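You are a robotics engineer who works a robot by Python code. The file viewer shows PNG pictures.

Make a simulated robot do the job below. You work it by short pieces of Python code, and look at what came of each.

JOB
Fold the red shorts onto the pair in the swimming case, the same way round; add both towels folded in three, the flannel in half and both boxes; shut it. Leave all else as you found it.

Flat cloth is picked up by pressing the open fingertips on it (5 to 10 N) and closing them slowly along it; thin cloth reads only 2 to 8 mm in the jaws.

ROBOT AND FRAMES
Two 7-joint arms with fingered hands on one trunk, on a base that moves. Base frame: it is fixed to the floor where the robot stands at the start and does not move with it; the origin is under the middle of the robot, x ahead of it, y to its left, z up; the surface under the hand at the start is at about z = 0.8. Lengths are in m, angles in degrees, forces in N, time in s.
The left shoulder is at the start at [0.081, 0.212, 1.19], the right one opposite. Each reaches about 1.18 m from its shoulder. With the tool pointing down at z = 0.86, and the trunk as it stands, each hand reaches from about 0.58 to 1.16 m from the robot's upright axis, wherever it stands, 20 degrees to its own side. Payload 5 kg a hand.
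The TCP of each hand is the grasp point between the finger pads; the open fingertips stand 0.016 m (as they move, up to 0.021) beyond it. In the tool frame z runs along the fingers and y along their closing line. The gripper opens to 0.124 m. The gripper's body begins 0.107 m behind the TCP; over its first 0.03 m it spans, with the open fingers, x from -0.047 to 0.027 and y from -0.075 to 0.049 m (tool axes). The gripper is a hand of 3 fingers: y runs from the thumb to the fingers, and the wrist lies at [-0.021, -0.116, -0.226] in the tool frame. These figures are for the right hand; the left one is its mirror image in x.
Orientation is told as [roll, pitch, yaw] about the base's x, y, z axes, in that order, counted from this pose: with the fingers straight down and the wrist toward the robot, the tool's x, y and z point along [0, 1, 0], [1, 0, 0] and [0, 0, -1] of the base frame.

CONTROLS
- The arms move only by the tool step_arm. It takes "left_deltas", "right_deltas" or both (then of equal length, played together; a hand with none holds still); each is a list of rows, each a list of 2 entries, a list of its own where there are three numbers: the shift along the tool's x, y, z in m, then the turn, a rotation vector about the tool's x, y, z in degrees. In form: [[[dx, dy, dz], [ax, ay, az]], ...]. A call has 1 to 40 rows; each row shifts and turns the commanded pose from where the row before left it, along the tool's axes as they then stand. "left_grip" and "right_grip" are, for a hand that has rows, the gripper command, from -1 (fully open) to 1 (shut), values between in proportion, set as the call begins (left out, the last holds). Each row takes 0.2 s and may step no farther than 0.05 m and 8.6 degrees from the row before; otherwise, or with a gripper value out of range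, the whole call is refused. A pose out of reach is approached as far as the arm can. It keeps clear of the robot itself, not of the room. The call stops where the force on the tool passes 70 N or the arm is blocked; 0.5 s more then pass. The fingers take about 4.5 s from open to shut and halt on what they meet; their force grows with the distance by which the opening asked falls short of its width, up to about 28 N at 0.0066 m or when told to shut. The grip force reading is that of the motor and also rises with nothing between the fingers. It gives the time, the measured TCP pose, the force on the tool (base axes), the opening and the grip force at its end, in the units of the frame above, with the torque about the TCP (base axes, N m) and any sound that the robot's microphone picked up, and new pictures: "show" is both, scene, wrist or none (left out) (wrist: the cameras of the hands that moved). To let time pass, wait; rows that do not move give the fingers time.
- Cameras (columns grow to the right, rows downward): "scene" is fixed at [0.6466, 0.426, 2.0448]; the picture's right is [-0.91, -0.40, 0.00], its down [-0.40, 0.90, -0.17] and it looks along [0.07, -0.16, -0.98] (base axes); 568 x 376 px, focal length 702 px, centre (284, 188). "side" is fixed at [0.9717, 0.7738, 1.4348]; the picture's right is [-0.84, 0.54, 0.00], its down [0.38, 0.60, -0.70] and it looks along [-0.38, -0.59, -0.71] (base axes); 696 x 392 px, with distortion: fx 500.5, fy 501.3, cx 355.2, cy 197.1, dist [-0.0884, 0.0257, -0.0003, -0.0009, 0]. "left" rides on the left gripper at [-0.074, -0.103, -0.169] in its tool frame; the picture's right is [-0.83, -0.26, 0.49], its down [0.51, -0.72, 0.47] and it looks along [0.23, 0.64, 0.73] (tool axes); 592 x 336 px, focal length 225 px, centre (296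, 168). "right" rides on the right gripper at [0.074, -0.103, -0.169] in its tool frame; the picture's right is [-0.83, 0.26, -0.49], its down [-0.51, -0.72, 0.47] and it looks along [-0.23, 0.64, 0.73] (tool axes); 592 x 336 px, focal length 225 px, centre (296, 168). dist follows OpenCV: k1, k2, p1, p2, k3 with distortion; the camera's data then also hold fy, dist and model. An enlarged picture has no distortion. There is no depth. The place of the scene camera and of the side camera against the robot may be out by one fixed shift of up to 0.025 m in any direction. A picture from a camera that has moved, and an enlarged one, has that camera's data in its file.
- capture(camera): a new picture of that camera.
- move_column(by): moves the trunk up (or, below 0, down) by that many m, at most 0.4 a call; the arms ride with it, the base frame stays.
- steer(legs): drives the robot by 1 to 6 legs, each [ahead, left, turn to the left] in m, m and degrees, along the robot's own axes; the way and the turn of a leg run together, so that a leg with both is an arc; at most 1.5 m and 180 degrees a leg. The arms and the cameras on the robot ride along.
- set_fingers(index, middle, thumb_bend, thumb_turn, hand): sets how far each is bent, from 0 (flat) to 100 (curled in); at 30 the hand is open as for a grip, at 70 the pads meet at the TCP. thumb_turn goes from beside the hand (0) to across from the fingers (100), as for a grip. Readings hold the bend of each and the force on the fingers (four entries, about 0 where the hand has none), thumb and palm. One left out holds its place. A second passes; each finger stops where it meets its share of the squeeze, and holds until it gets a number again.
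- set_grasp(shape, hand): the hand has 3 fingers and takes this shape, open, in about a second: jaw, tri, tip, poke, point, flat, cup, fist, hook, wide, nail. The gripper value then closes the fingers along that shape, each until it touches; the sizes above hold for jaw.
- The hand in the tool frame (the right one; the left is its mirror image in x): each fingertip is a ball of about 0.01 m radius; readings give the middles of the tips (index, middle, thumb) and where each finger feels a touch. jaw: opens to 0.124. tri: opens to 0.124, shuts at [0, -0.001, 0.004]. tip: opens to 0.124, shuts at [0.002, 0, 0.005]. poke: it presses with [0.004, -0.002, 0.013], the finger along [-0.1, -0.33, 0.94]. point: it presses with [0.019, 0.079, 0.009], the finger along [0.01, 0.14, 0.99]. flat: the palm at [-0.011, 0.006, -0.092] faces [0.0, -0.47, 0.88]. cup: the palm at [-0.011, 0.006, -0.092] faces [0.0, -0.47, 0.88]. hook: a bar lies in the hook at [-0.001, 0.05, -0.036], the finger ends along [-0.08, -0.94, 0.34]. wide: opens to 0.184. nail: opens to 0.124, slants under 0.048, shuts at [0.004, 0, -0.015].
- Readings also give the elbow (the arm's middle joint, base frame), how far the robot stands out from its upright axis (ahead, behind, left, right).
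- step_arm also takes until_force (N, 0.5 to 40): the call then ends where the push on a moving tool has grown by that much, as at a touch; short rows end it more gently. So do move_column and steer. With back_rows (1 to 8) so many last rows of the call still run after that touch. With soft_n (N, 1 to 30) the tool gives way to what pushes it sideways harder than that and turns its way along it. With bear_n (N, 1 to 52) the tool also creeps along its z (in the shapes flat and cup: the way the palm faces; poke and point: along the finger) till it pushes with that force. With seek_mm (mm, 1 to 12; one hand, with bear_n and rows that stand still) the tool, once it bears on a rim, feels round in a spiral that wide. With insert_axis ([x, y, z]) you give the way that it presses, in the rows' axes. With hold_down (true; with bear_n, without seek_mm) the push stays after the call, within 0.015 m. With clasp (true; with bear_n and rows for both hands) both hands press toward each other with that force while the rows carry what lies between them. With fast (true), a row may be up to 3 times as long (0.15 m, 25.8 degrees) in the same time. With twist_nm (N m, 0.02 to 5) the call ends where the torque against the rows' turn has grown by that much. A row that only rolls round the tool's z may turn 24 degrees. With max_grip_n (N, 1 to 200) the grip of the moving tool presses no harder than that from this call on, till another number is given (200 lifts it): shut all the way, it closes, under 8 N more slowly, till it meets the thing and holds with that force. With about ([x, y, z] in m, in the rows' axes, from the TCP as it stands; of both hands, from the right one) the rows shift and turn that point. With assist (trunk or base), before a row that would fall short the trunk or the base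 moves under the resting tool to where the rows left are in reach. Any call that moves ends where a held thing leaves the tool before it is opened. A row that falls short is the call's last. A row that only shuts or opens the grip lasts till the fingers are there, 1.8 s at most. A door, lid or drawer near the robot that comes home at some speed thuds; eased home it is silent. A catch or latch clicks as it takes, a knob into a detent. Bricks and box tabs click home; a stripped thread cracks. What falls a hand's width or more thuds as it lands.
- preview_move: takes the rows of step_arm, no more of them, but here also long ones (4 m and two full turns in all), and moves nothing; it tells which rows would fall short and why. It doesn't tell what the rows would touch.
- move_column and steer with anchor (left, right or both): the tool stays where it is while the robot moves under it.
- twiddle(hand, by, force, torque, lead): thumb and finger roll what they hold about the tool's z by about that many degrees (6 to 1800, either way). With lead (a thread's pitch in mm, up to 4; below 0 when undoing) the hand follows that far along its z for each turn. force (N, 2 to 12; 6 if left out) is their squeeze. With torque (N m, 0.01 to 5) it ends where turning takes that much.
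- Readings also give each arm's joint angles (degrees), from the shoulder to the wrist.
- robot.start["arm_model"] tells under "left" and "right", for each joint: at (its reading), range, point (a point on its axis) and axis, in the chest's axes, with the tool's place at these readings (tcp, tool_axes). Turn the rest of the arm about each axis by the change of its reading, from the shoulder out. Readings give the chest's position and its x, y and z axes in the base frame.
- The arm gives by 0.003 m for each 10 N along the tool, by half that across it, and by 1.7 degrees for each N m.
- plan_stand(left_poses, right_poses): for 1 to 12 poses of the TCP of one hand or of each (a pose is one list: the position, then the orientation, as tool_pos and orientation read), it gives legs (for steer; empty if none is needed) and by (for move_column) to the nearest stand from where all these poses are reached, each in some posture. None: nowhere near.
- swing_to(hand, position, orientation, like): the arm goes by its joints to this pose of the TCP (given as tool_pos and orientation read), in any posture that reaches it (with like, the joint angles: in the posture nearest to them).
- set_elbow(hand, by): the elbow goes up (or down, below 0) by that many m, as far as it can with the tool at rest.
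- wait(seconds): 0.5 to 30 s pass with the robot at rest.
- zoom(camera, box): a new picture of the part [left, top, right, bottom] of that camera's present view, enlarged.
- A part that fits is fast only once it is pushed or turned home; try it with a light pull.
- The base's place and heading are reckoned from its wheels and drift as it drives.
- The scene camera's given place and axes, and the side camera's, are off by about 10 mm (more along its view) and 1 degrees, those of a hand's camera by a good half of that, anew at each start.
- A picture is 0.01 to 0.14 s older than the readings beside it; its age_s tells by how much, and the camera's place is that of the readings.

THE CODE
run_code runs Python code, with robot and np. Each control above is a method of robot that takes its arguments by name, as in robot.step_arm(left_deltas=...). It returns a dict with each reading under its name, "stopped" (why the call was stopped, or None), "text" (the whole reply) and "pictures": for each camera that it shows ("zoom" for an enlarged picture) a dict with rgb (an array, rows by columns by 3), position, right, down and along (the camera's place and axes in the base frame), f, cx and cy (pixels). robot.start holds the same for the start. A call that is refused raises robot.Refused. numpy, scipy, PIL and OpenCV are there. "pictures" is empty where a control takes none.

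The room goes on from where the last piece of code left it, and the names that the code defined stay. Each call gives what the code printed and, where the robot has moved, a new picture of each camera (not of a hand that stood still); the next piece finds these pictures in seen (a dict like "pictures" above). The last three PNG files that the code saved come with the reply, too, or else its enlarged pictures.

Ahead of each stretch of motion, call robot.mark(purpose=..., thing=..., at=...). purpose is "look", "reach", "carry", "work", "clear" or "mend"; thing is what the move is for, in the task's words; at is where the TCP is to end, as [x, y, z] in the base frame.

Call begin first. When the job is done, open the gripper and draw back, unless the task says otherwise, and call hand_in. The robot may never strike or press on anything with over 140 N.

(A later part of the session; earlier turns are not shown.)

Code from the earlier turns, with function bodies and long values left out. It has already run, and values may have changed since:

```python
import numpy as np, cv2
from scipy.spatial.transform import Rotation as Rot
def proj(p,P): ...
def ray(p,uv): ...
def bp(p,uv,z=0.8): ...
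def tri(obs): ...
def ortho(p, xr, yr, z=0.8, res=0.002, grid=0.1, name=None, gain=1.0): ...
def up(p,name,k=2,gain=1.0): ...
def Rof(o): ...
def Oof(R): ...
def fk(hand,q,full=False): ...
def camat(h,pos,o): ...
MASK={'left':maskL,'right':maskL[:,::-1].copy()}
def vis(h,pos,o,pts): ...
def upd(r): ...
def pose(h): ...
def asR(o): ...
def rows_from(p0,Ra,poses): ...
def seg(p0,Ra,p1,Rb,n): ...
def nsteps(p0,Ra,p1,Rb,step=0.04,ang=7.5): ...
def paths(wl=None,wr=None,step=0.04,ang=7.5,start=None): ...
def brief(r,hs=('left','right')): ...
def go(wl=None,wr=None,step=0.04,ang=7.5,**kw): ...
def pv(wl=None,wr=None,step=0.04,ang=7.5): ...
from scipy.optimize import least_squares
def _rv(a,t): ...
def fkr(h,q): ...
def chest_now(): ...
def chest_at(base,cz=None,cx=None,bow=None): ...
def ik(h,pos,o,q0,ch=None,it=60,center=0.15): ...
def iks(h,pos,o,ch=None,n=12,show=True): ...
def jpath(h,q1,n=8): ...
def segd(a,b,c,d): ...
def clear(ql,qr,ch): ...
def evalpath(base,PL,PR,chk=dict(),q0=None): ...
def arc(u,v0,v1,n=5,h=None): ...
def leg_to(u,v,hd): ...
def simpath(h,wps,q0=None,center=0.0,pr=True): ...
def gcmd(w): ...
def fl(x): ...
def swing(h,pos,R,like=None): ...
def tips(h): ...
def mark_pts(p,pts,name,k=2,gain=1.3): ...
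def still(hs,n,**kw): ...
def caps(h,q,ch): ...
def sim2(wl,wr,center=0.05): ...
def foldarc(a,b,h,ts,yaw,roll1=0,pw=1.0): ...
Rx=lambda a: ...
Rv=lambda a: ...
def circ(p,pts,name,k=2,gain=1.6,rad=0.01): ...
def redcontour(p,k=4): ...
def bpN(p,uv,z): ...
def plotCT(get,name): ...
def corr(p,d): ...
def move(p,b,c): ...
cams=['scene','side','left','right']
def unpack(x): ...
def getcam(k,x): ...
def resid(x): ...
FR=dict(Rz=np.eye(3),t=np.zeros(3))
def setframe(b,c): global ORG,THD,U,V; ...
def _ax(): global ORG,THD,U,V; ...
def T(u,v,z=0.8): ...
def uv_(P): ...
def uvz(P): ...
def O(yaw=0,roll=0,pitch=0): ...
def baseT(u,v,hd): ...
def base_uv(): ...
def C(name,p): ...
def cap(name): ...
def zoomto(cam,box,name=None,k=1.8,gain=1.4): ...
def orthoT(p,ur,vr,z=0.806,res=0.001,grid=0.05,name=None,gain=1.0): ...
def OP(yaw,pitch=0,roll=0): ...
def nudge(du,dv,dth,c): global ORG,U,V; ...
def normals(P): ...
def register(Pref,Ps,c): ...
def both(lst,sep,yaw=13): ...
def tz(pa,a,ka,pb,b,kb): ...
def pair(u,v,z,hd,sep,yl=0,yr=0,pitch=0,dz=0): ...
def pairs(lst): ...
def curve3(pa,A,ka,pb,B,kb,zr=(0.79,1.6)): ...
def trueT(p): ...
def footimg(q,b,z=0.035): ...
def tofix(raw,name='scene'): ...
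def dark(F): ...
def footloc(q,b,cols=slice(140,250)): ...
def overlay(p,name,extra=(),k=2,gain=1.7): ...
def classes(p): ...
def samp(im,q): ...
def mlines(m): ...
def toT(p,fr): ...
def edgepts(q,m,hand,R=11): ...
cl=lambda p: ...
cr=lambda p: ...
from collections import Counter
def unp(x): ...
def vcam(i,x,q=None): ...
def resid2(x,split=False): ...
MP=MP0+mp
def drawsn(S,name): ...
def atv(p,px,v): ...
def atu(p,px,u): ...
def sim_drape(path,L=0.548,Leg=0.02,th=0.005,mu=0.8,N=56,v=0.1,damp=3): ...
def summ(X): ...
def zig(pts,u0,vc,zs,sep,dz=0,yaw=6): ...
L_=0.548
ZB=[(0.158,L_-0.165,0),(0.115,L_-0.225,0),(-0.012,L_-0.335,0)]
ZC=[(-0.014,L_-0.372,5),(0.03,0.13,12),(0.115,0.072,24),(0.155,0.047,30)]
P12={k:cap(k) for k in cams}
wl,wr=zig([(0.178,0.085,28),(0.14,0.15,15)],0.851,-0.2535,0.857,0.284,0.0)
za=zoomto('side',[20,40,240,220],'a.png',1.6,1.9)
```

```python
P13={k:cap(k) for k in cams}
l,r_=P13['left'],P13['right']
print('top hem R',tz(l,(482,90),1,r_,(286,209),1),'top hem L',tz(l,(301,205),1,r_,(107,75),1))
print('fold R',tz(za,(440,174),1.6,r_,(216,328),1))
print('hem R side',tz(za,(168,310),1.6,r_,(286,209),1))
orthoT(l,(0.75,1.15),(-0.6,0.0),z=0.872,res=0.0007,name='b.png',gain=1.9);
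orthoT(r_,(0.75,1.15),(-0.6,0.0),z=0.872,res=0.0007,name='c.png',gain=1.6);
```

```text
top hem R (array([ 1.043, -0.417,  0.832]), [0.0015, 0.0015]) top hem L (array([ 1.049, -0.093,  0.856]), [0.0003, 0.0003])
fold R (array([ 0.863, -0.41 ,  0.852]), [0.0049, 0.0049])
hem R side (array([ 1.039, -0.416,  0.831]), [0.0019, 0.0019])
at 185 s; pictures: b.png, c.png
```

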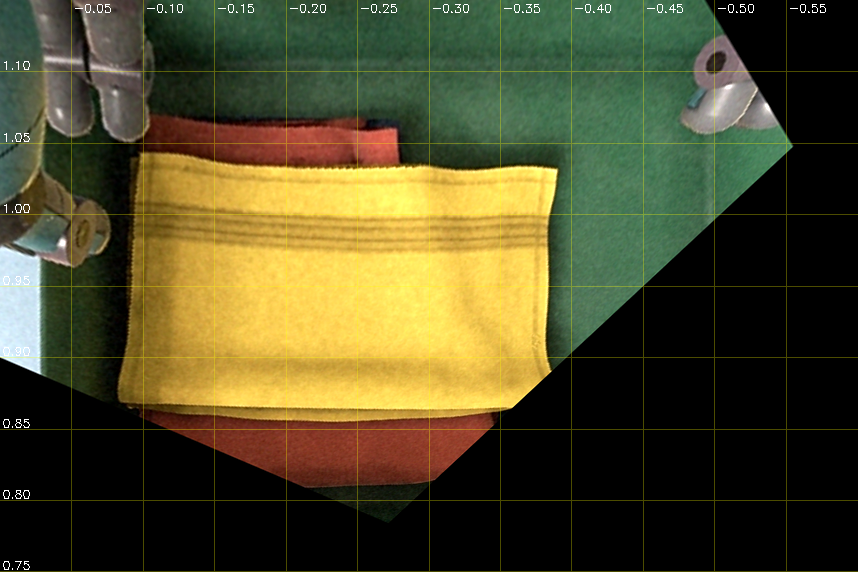

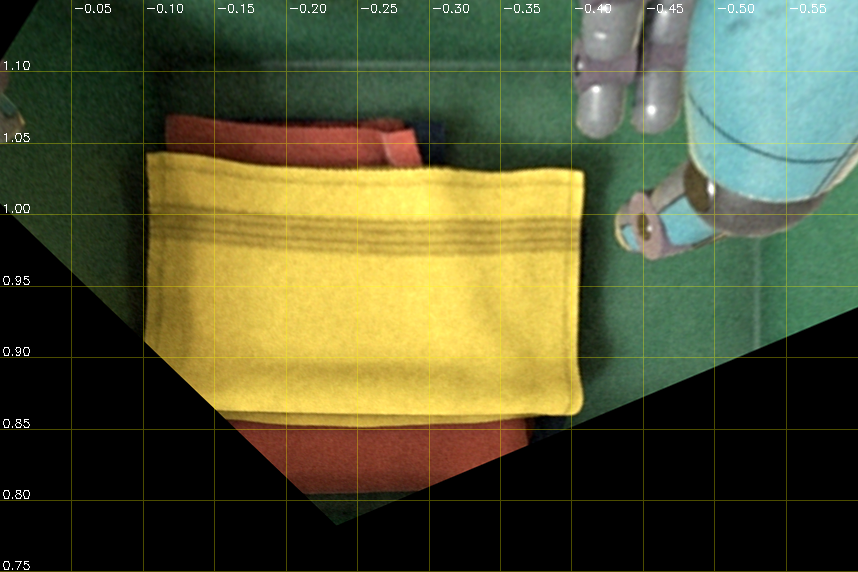

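```python
def rel(x,y,z): 
    bu,bv,hd=base_uv(); a=np.radians(hd); return T(bu+x*np.cos(a)-y*np.sin(a),bv+x*np.sin(a)+y*np.cos(a),z)
robot.mark(purpose='reach',thing='towel (white)',at=fl(T(0.72,1.17,0.85)))
wl=[(rel(0.66,0.16,1.06),O(8))]; wr=[(rel(0.68,-0.22,1.06),O(0))]
sim2(wl,wr)
r=go(wl,wr,step=0.035,left_grip=gcmd(0.04),right_grip=gcmd(0.04))
lg=leg_to(0.15,0.78,25); print(lg)
r=upd(robot.steer(legs=[lg])); brief(r); print(base_uv())
P14={k:cap(k) for k in ['left','right']}
overlay(P14['left'],'a.png',gain=1.4); overlay(P14['right'],'b.png',gain=1.3)
```

```text
L [ 85.  50. -84. 117.  44. -80.  77.] e0.000 m27 [0.51 0.53] 1.3 | R [ 61.  52. -53. 115.  42. -81.  53.] e0.000 m29 [ 0.47 -0.6 ] 1.19 clr 0.168
t 187.8 stopped: None
  left [0.7959, 0.2732, 1.061] uv [0.841 0.136] [0.2, 0.0, 17.8] F [-0.4, 0.1, -0.1] w 0.0399 g 0.0 elb [0.403, 0.6039, 1.2948] q [85.3, 50.0, -84.3, 117.4, 43.9, -80.3, 77.0]
  right [0.8852, -0.096, 1.0604] uv [ 0.866 -0.243] [-0.1, 0.0, 9.4] F [0.2, -0.2, 0.2] w 0.038 g 0.1 elb [0.5551, -0.505, 1.179] q [59.1, 50.4, -50.4, 114.7, 40.6, -83.0, 52.1]
  base [0.1765, -0.0039, 10.5] chest [0.1691, -0.0069, 1.3741]
   ["left joints allow a turn about the tool's z of: [230.0, -100.0]", "right joints allow a turn about the tool's z of: [110.0, -220.0]"]
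[0.14993515334696025, 0.8055994958129227, 24.2320223512643]
t 195.6 stopped: None
  left [0.4446, 1.2911, 1.0614] uv [0.666 1.198] [0.2, -0.1, 43.1] F [0.4, -0.1, -0.5] w 0.0399 g 0.0 elb [-0.0511, 1.4219, 1.2949] q [85.3, 50.0, -84.3, 117.4, 43.9, -80.3, 77.0]
  right [0.6835, 0.9956, 1.0607] uv [0.852 0.867] [-0.1, 0.0, 34.7] F [0.1, -0.1, 0.1] w 0.038 g 0.0 elb [0.56, 0.484, 1.1791] q [59.1, 50.4, -50.4, 114.7, 40.6, -83.0, 52.0]
  base [0.0041, 0.7743, 36.0] chest [-0.0025, 0.77, 1.3742]
[ 0.145  0.763 26.268]
at 196 s; pictures: scene, right, left, side, a.png, b.png
```

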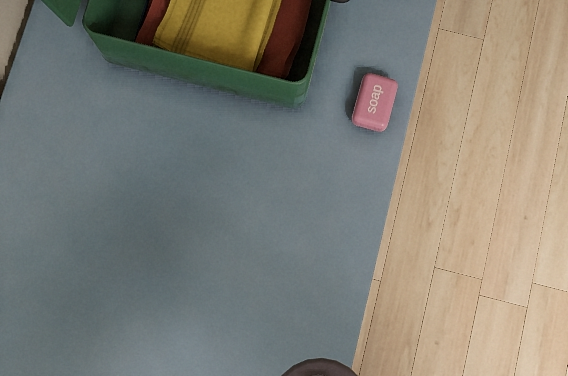

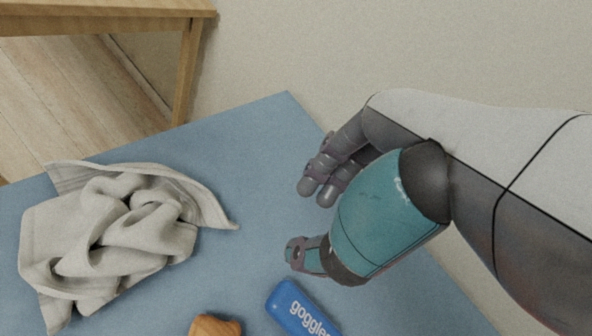

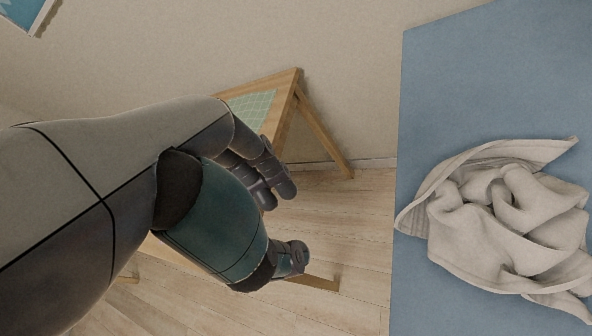

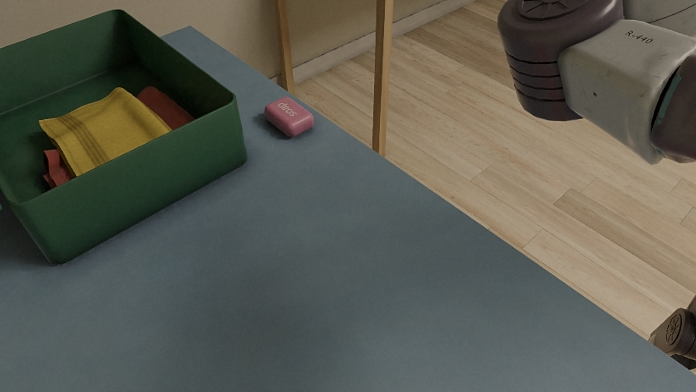

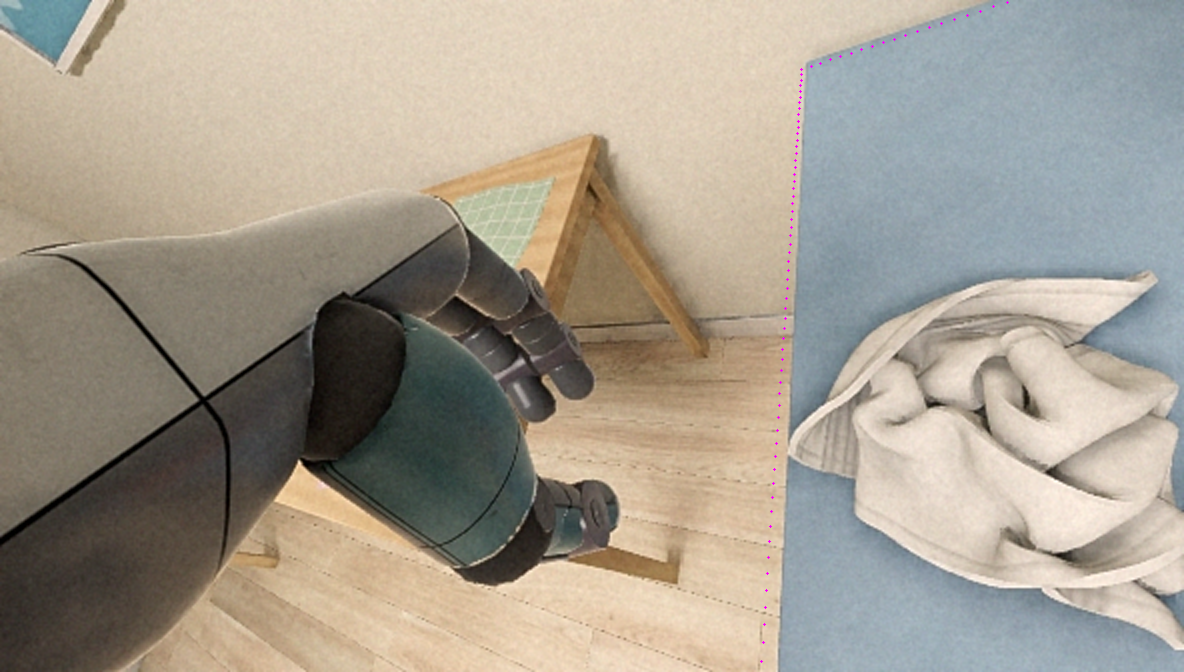

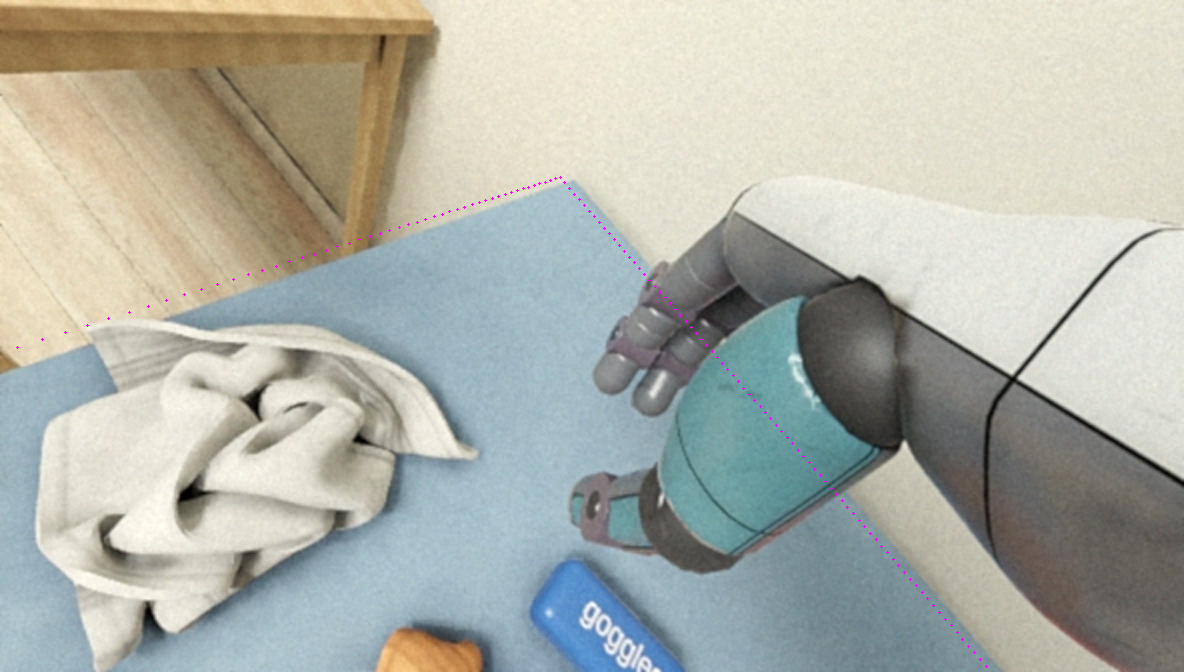

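```python
def reloc(PP,R=17,apply=True):
    fr=(FR['Rz'].copy(),FR['t'].copy()); Q=[(h,toT(PP[h],fr)) for h in PP if h in MASK]; E=[edgepts(q,MP,h,R) for h,q in Q]; L=mlines(MP); c=np.r_[base_uv()[:2],0]
    def f(x):
        out=[x/[0.02,0.02,1.5]]
        for (h,q0),e in zip(Q,E):
            q=move(q0,x,c)
            for n in set(n for n,_ in e):
                pts=np.array([p for m_,p in e if m_==n]); A,B,_=L[n]; nn=np.cross(A-q['position'],B-q['position']); nn/=np.linalg.norm(nn)
                d=np.array(q['along'])+((pts[:,0]-q['cx'])/q['f'])[:,None]*q['right']+((pts[:,1]-q['cy'])/q['f'])[:,None]*q['down']
                out.append((d@nn)/np.linalg.norm(d,axis=1)/0.005*min(1,np.sqrt(4/len(pts))))
        return np.concatenate(out)
    s=least_squares(f,np.zeros(3),loss='soft_l1'); print('reloc',s.x,'cost',round(s.cost,2),[dict(Counter(n for n,_ in e)) for e in E])
    if apply: nudge(*s.x,c[:2])
    return s.x
reloc(P14); print(base_uv())
WL_=zoomto('left',[380,110,592,300],'a.png',2.2,1.4); WR_=zoomto('right',[20,130,260,300],'b.png',2.2,1.2)
```

```text
reloc [-0.0123  0.0121  0.026 ] cost 5.31 [{'tb': 2, 'tl': 21}, {'tb': 14, 'tl': 17}]
[ 0.133  0.776 26.294]
at 196 s; pictures: a.png, b.png
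```

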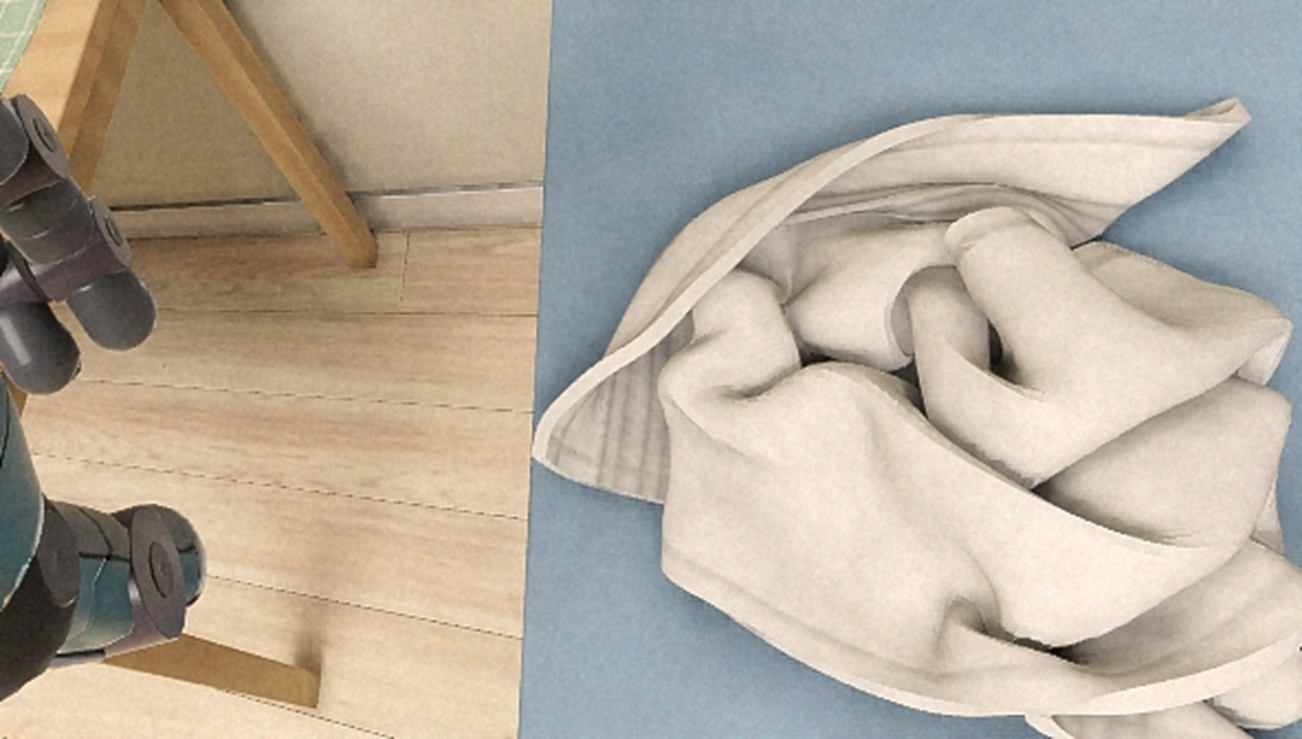

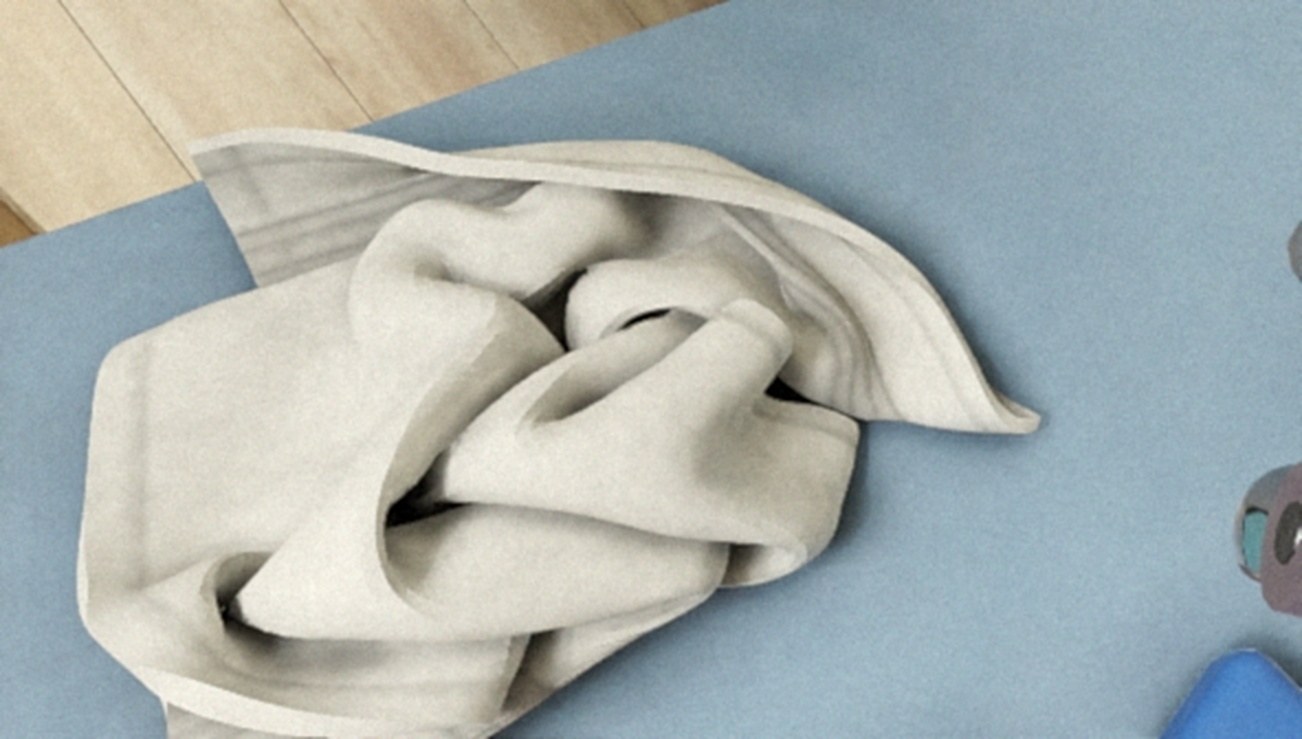

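```python
print('B',tz(WL_,(538,456),2.2,WR_,(190,147),2.2),'A',tz(WL_,(1243,108),2.2,WR_,(1037,424),2.2))
hem=curve3(WL_,[(538,456),(548,420),(580,385),(625,355),(720,265),(820,180),(920,128),(1020,114),(1110,115),(1190,118),(1243,108)],2.2,WR_,[(190,147),(250,135),(330,138),(440,163),(600,177),(720,190),(820,215),(900,265),(950,325),(990,390),(1037,424)],2.2,zr=(0.79,0.93))
side=curve3(WR_,[(205,185),(235,240),(255,283)],2.2,WL_,[(538,456),(580,482),(660,502)],2.2,zr=(0.79,0.93))
sideA=curve3(WL_,[(1200,160),(1130,208),(1100,240)],2.2,WR_,[(1037,428),(960,430),(860,418)],2.2,zr=(0.78,0.93))
```

```text
B (array([0.724, 1.162, 0.825]), [0.0008, 0.0008]) A (array([0.898, 0.92 , 0.794]), [0.0006, 0.0006])
(538, 456) [0.724 1.162 0.825] [0.0008, 0.0008]
(548, 420) [0.738 1.157 0.828] [0.0001, 0.0001]
(580, 385) [0.754 1.145 0.832] [0.0, 0.0]
(625, 355) [0.767 1.127 0.837] [0.0, 0.0]
(720, 265) [0.808 1.093 0.838] [0.0, 0.0]
(820, 180) [0.841 1.058 0.848] [0.0, 0.0]
(920, 128) [0.837 1.032 0.888] [0.0, 0.0]
(1020, 114) [0.884 0.989 0.82 ] [0.0001, 0.0001]
(1110, 115) [0.886 0.961 0.812] [0.0, 0.0]
(1190, 118) [0.896 0.933 0.791] [0.0, 0.0]
(1243, 108) [0.898 0.92  0.794] [0.0006, 0.0006]
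(205, 185) [0.722 1.155 0.812] [0.0, 0.0]
(235, 240) [0.72  1.141 0.796] [0.0, 0.0]
(255, 283) [0.718 1.124 0.796] [0.0, 0.0]
(1200, 160) [0.872 0.936 0.798] [0.0, 0.0]
(1130, 208) [0.858 0.955 0.786] [0.0, 0.0]
(1100, 240) [0.841 0.968 0.793] [0.0009, 0.0009]
at 196 s; pictures: none, as the robot has not moved
```

```python
wl=[(T(0.735,1.16,0.93),O(58))]; wr=[(T(0.875,0.925,0.91),O(18))]
sim2(wl,wr); pv(wl,wr)
r=go(wl,wr,step=0.03,left_grip=gcmd(0.034),right_grip=gcmd(0.04))
WL2=zoomto('left',[260,130,460,320],'a.png',2.2,1.4); WR2=zoomto('right',[150,130,350,310],'b.png',2.2,1.2)
P15={k:cap(k) for k in ['left','right']}
```

```text
L [ 77.  31. -88.  99.  34. -91. 102.] e0.000 m24 [0.31 1.34] 1.21 | R [ 54.  42. -57. 100.  27. -74.  59.] e0.000 m41 [0.62 0.45] 1.12 clr 0.023
5 rows: every row is in reach
left fingertips at the last pose, as now bent (base frame): [[0.554, 1.279, 0.925], [0.532, 1.288, 0.925], [0.523, 1.227, 0.927]]
right fingertips at the last pose, as now bent (base frame): [[0.734, 1.067, 0.905], [0.746, 1.046, 0.905], [0.684, 1.032, 0.906]]
t 198.0 stopped: None
  left [0.535, 1.2554, 0.9301] uv [0.737 1.16 ] [-0.2, 0.1, 67.5] F [-0.1, -0.2, -0.5] w 0.0314 g 0.0 elb [0.0819, 1.361, 1.2111] q [76.9, 31.1, -87.2, 98.9, 33.5, -91.2, 101.2]
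  right [0.7127, 1.0469, 0.9099] uv [0.877 0.925] [0.3, -0.1, 27.7] F [0.0, 0.0, -0.2] w 0.038 g 0.0 elb [0.535, 0.539, 1.1102] q [52.7, 41.0, -55.1, 99.9, 26.7, -74.5, 57.9]
  base [0.0041, 0.7743, 36.0] chest [-0.0024, 0.77, 1.3743]
   ["left joints allow a turn about the tool's z of: [250.0, -80.0]", "right joints allow a turn about the tool's z of: [40.0, -210.0]"]
at 198 s; pictures: scene, right, left, side, a.png, b.png
```

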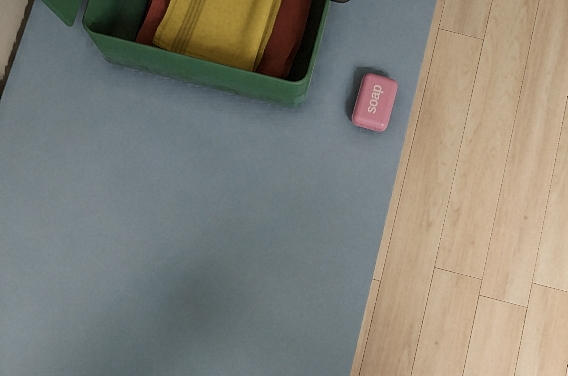

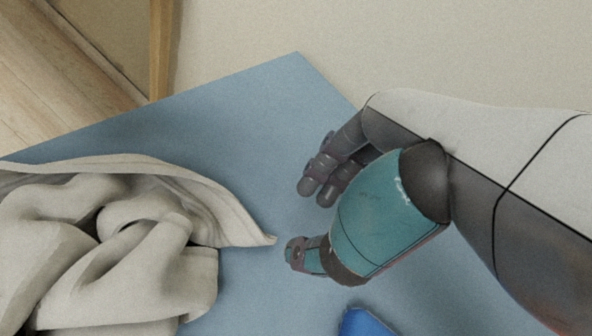

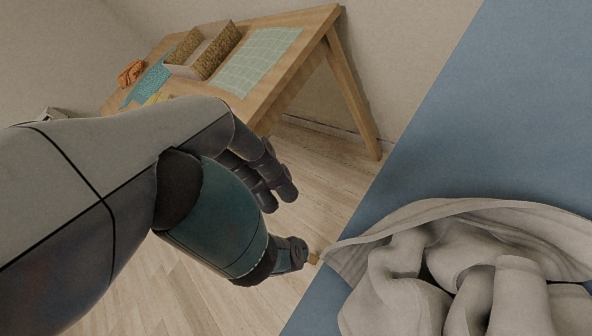

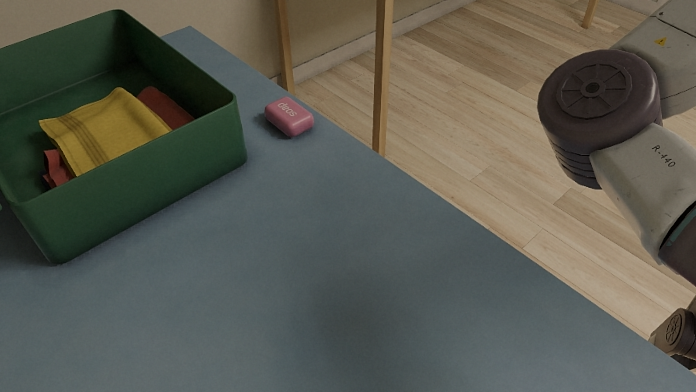

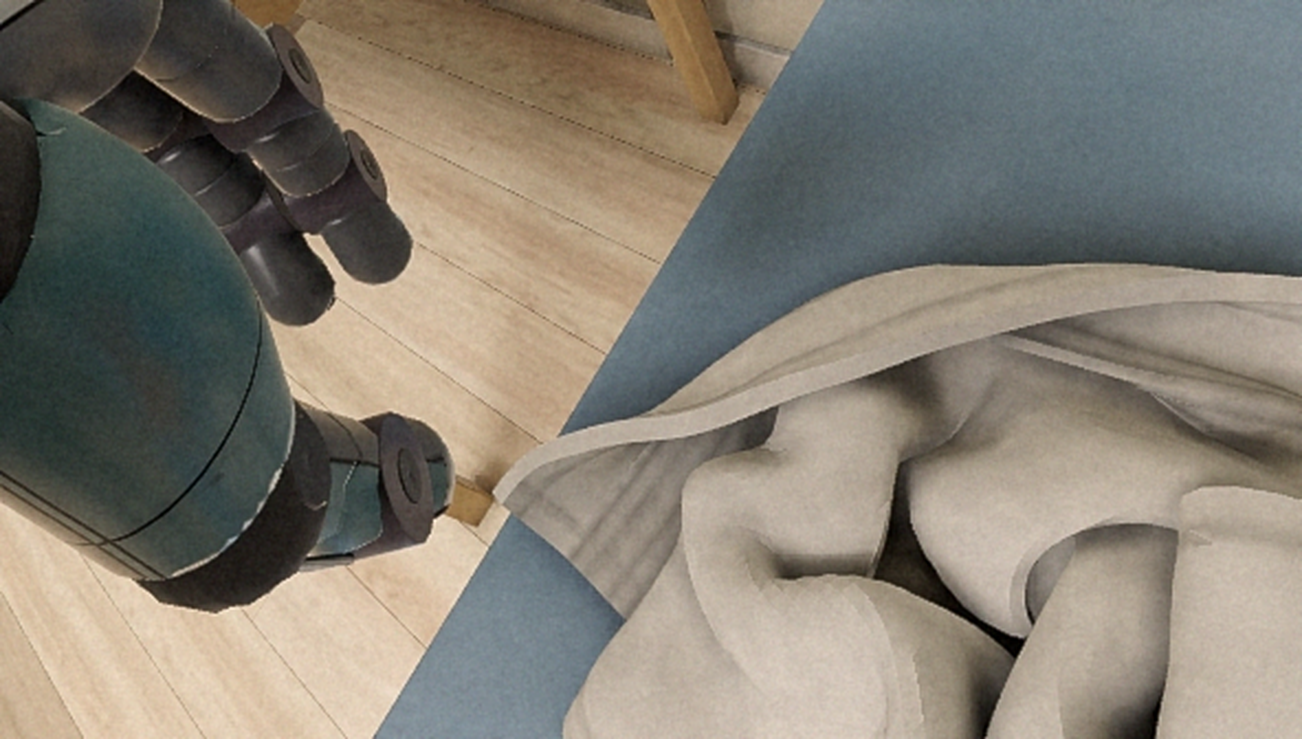

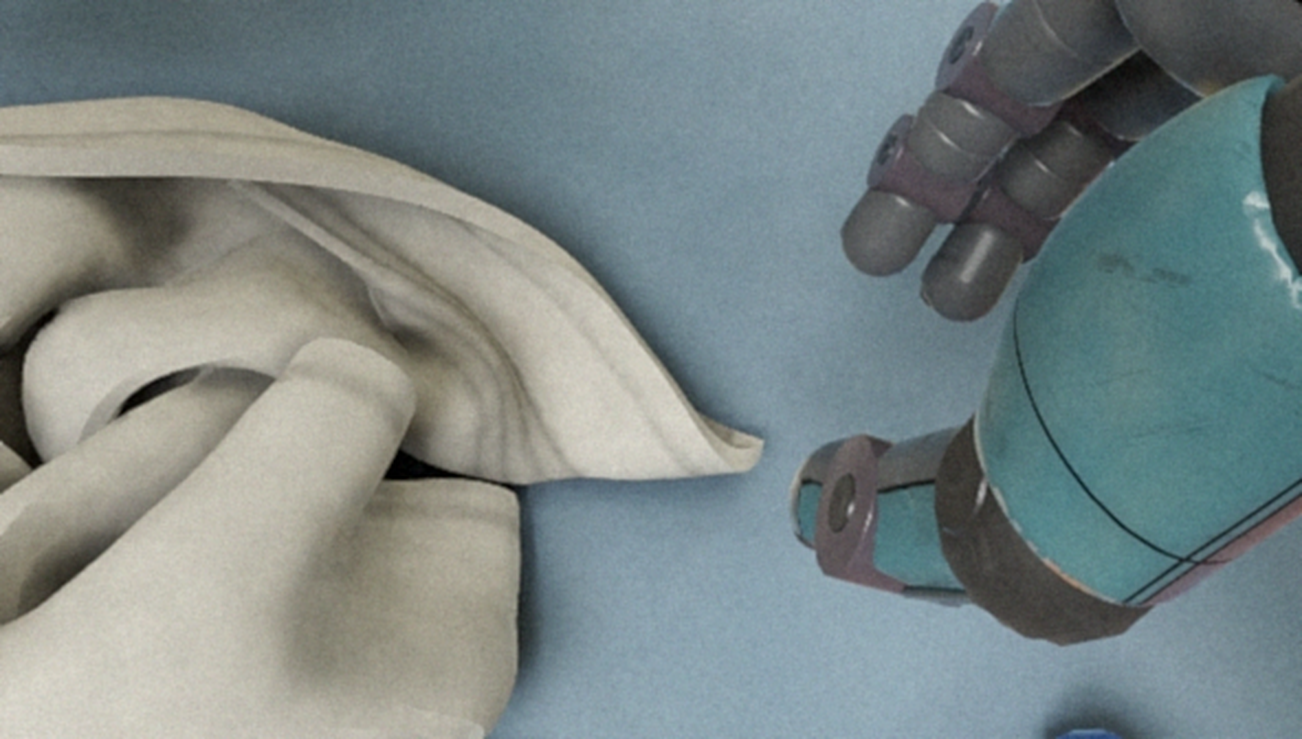

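```python
print('B LL',tz(WL_,(538,456),2.2,WL2,(497,497),2.2),'A RR',tz(WR_,(1037,424),2.2,WR2,(761,450),2.2))
print('stripe B',tz(WL_,(598,487),2.2,WL2,(572,560),2.2))
for z in (0.84,0.85): print([uvz(bp(WL2,np.array(p)/2.2,z)) for p in [(497,497),(525,465),(570,443),(650,428),(760,398)]])
print('pile',[uvz(bp(WL2,np.array(p)/2.2,0.85)) for p in [(685,480),(690,560),(775,410)]])
for z in (0.81,0.82): print([uvz(bp(WR2,np.array(p)/2.2,z)) for p in [(761,450),(700,415),(650,355),(590,280)]],'side',[uvz(bp(WR2,np.array(p)/2.2,z)) for p in [(650,480),(520,485)]])
orthoT(WR2,(0.8,0.95),(0.86,1.06),z=0.815,res=0.00025,grid=0.02,name='a.png',gain=1.2);
```

```text
B LL (array([0.72 , 1.159, 0.838]), [0.0002, 0.0002]) A RR (array([0.884, 0.919, 0.829]), [0.0002, 0.0002])
stripe B (array([0.717, 1.14 , 0.811]), [0.0003, 0.0003])
[array([0.72 , 1.158, 0.84 ]), array([0.733, 1.156, 0.84 ]), array([0.746, 1.148, 0.84 ]), array([0.763, 1.13 , 0.84 ]), array([0.786, 1.108, 0.84 ])]
[array([0.721, 1.154, 0.85 ]), array([0.733, 1.151, 0.85 ]), array([0.746, 1.143, 0.85 ]), array([0.762, 1.126, 0.85 ]), array([0.785, 1.106, 0.85 ])]
pile [array([0.756, 1.111, 0.85 ]), array([0.739, 1.101, 0.85 ]), array([0.784, 1.101, 0.85 ])]
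[array([0.894, 0.916, 0.81 ]), array([0.888, 0.937, 0.81 ]), array([0.891, 0.961, 0.81 ]), array([0.895, 0.991, 0.81 ])] side [array([0.863, 0.936, 0.81 ]), array([0.838, 0.962, 0.81 ])]
[array([0.889, 0.918, 0.82 ]), array([0.883, 0.938, 0.82 ]), array([0.886, 0.961, 0.82 ]), array([0.89, 0.99, 0.82])] side [array([0.859, 0.937, 0.82 ]), array([0.835, 0.962, 0.82 ])]
at 198 s; pictures: a.png
```

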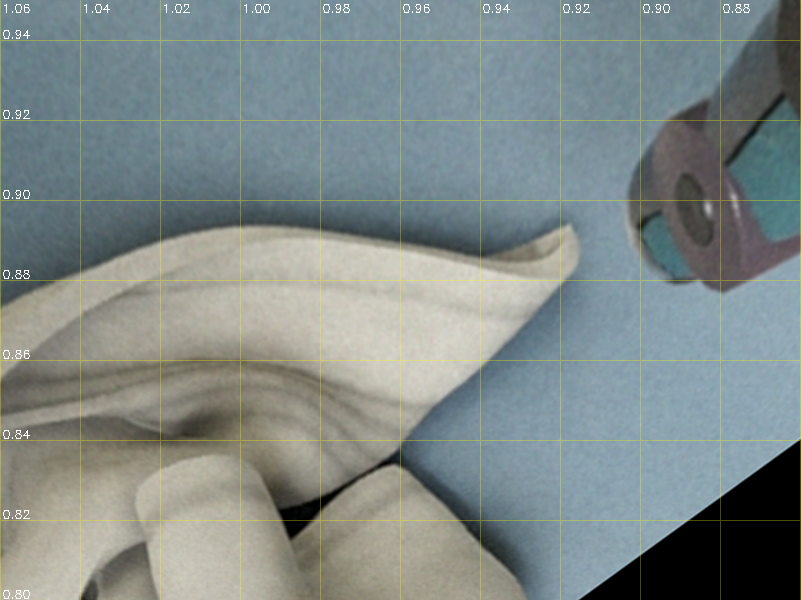

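```python
def OY(yaw,roll=0,pitch=0): return Rot.from_euler('z',yaw,degrees=True).as_matrix()@OP(0,pitch,roll)
RLg,RRg=OY(52,-8),OY(12,10)
wl=[(T(0.741,1.152,0.87),RLg),(T(0.74,1.150,0.825),RLg)]; wr=[(T(0.877,0.942,0.865),RRg),(T(0.876,0.944,0.8245),RRg)]
sim2(wl,wr); pv(wl,wr)
r=go(wl,wr,step=[0.025,0.012])
WL3=zoomto('left',[230,150,380,290],'a.png',2,1.5); WR3=zoomto('right',[210,150,360,290],'b.png',2,1.2)
```

```text
L [ 71.  34. -88.  98.  27. -77. 102.] e0.000 m38 [0.28 1.35] 1.18 | R [ 48.  39. -53.  97.  25. -67.  66.] e0.000 m47 [0.59 0.45] 1.08 clr 0.042
L [ 68.  32. -88.  95.  23. -75. 103.] e0.000 m40 [0.27 1.33] 1.15 | R [ 46.  38. -54.  93.  22. -63.  67.] e0.000 m51 [0.59 0.46] 1.07 clr 0.039
4 rows: every row is in reach
left fingertips at the last pose, as now bent (base frame): [[0.559, 1.264, 0.821], [0.539, 1.276, 0.818], [0.526, 1.22, 0.82]]
right fingertips at the last pose, as now bent (base frame): [[0.732, 1.083, 0.821], [0.741, 1.062, 0.817], [0.679, 1.054, 0.82]]
t 200.4 stopped: None
  left [0.5386, 1.2456, 0.8241] uv [0.739 1.15 ] [-7.6, -0.2, 61.9] F [0.0, 0.2, -0.1] w 0.0314 g 0.1 elb [0.053, 1.3512, 1.1611] q [69.4, 32.3, -90.0, 95.1, 24.0, -74.7, 104.2]
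  right [0.7088, 1.0652, 0.8236] uv [0.876 0.944] [9.7, 0.2, 21.8] F [0.2, -0.1, -0.2] w 0.038 g 0.1 elb [0.5049, 0.5419, 1.0679] q [46.0, 38.0, -53.6, 93.1, 22.6, -63.2, 66.4]
  base [0.0041, 0.7743, 36.0] chest [-0.002, 0.7702, 1.374]
   ["left joints allow a turn about the tool's z of: [360.0, -100.0]", "right joints allow a turn about the tool's z of: [130.0, -210.0]"]
at 200 s; pictures: scene, right, left, side, a.png, b.png
```

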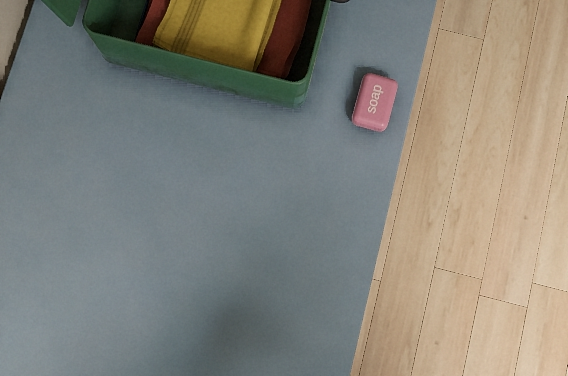

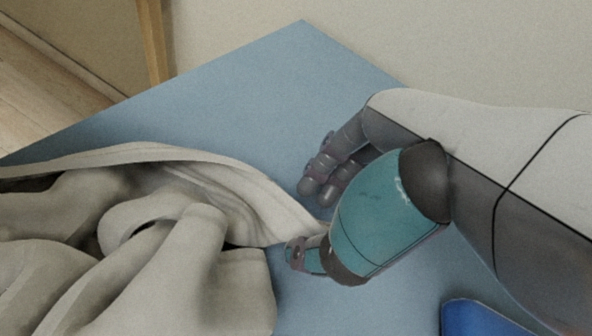

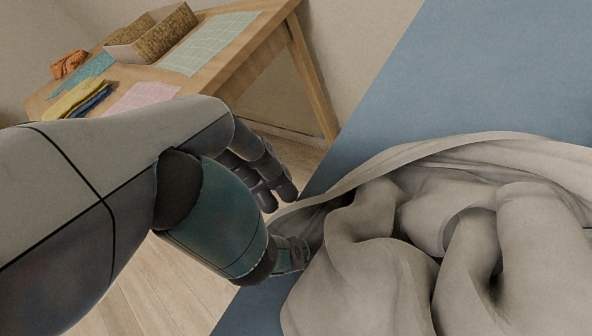

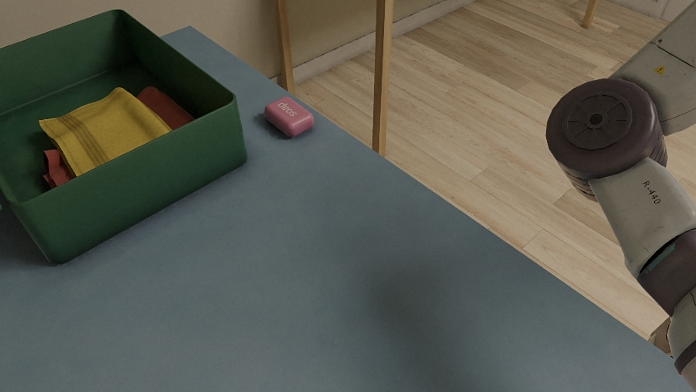

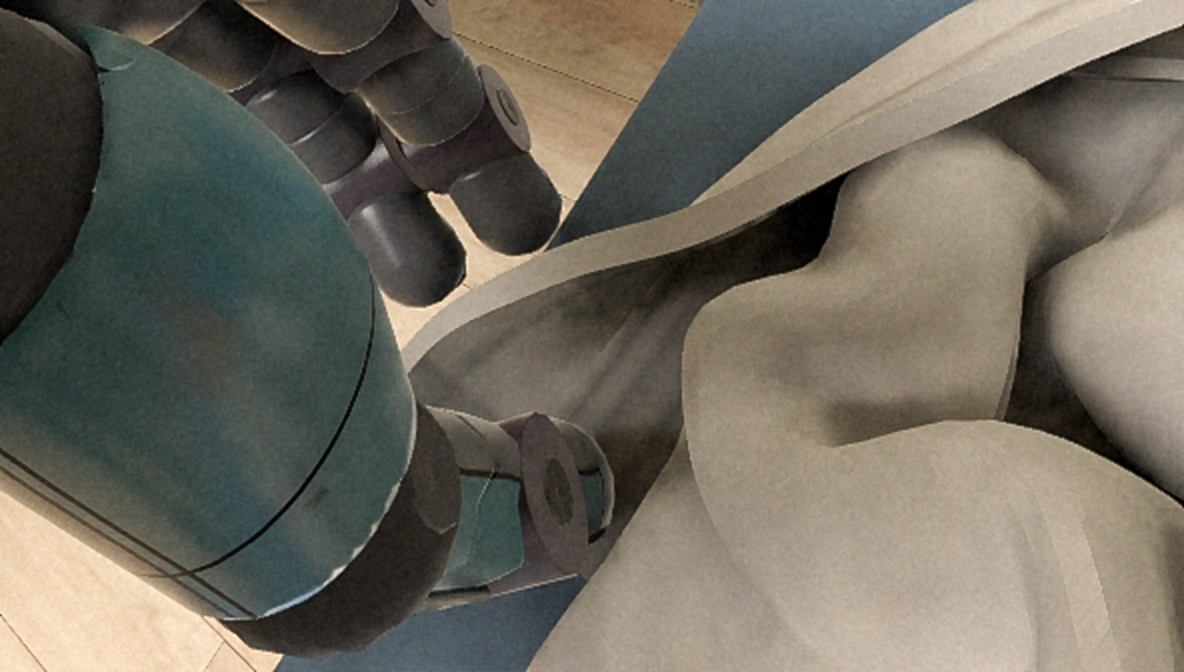

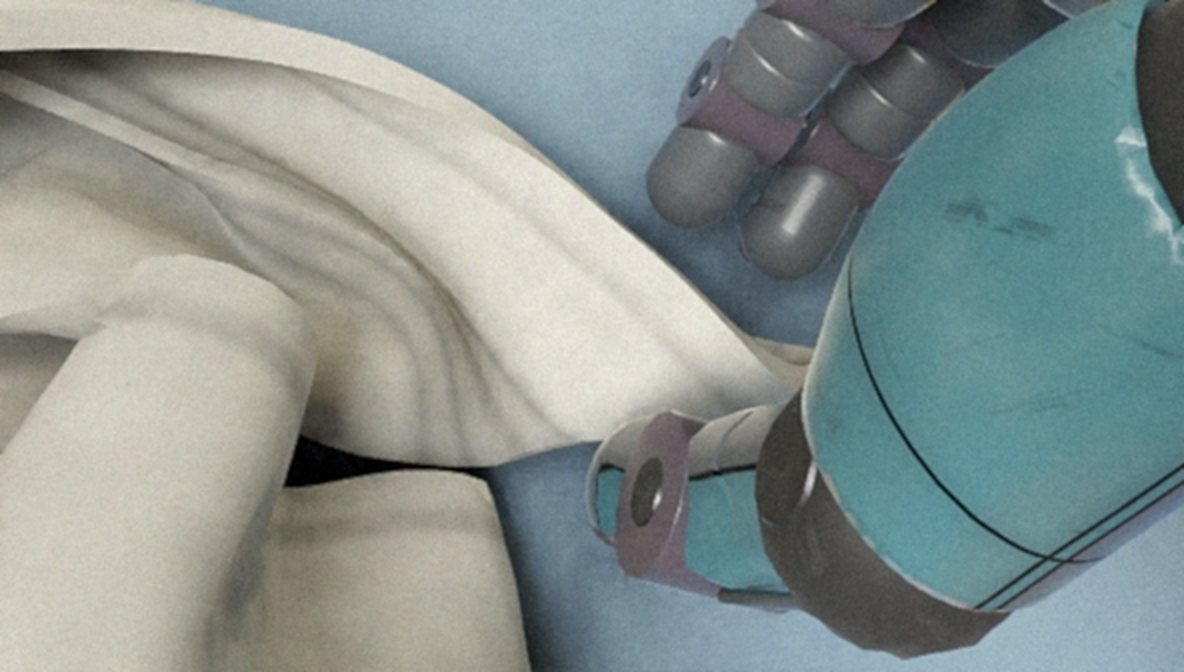

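```python
robot.mark(purpose='work',thing='towel (white)',at=fl(T(0.74,1.149,0.825)))
r=go([(T(0.739,1.149,0.8245),None)],[(T(0.872,0.944,0.822),None)],step=0.0006,left_grip=1,right_grip=1)
if max(r['left_width'],r['right_width'])>0.012: r=still(['left','right'],4)
print(r['left_fingertips'],r['right_fingertips'])
WL3=zoomto('left',[230,150,380,290],'a.png',2,1.5); WR3=zoomto('right',[210,150,360,290],'b.png',2,1.2)
```

```text
t 204.1 stopped: None
  left [0.5389, 1.2449, 0.8244] uv [0.739 1.149] [-7.6, -0.2, 61.9] F [0.0, 0.1, -0.2] w 0.0 g 27.9 elb [0.0531, 1.3509, 1.1601] q [69.3, 32.2, -90.0, 95.1, 24.0, -74.7, 104.3]
  right [0.704, 1.065, 0.8232] uv [0.871 0.944] [9.7, 0.1, 21.8] F [0.6, -0.3, 1.7] w 0.0 g 28.4 elb [0.5029, 0.5402, 1.067] q [45.7, 38.0, -53.6, 93.7, 22.2, -63.5, 66.7]
  base [0.0041, 0.7743, 36.0] chest [-0.0022, 0.7701, 1.3741]
   ["left joints allow a turn about the tool's z of: [360.0, -100.0]", "right joints allow a turn about the tool's z of: [130.0, -210.0]"]
[[-0.0087, 0.0065, 0.0072], [0.0155, 0.004, 0.0044], [0.0004, -0.0088, 0.005]] [[0.0098, 0.0055, 0.0057], [-0.0161, 0.0025, 0.0045], [-0.0002, -0.0102, 0.0037]]
at 204 s; pictures: scene, right, left, side, a.png, b.png
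```

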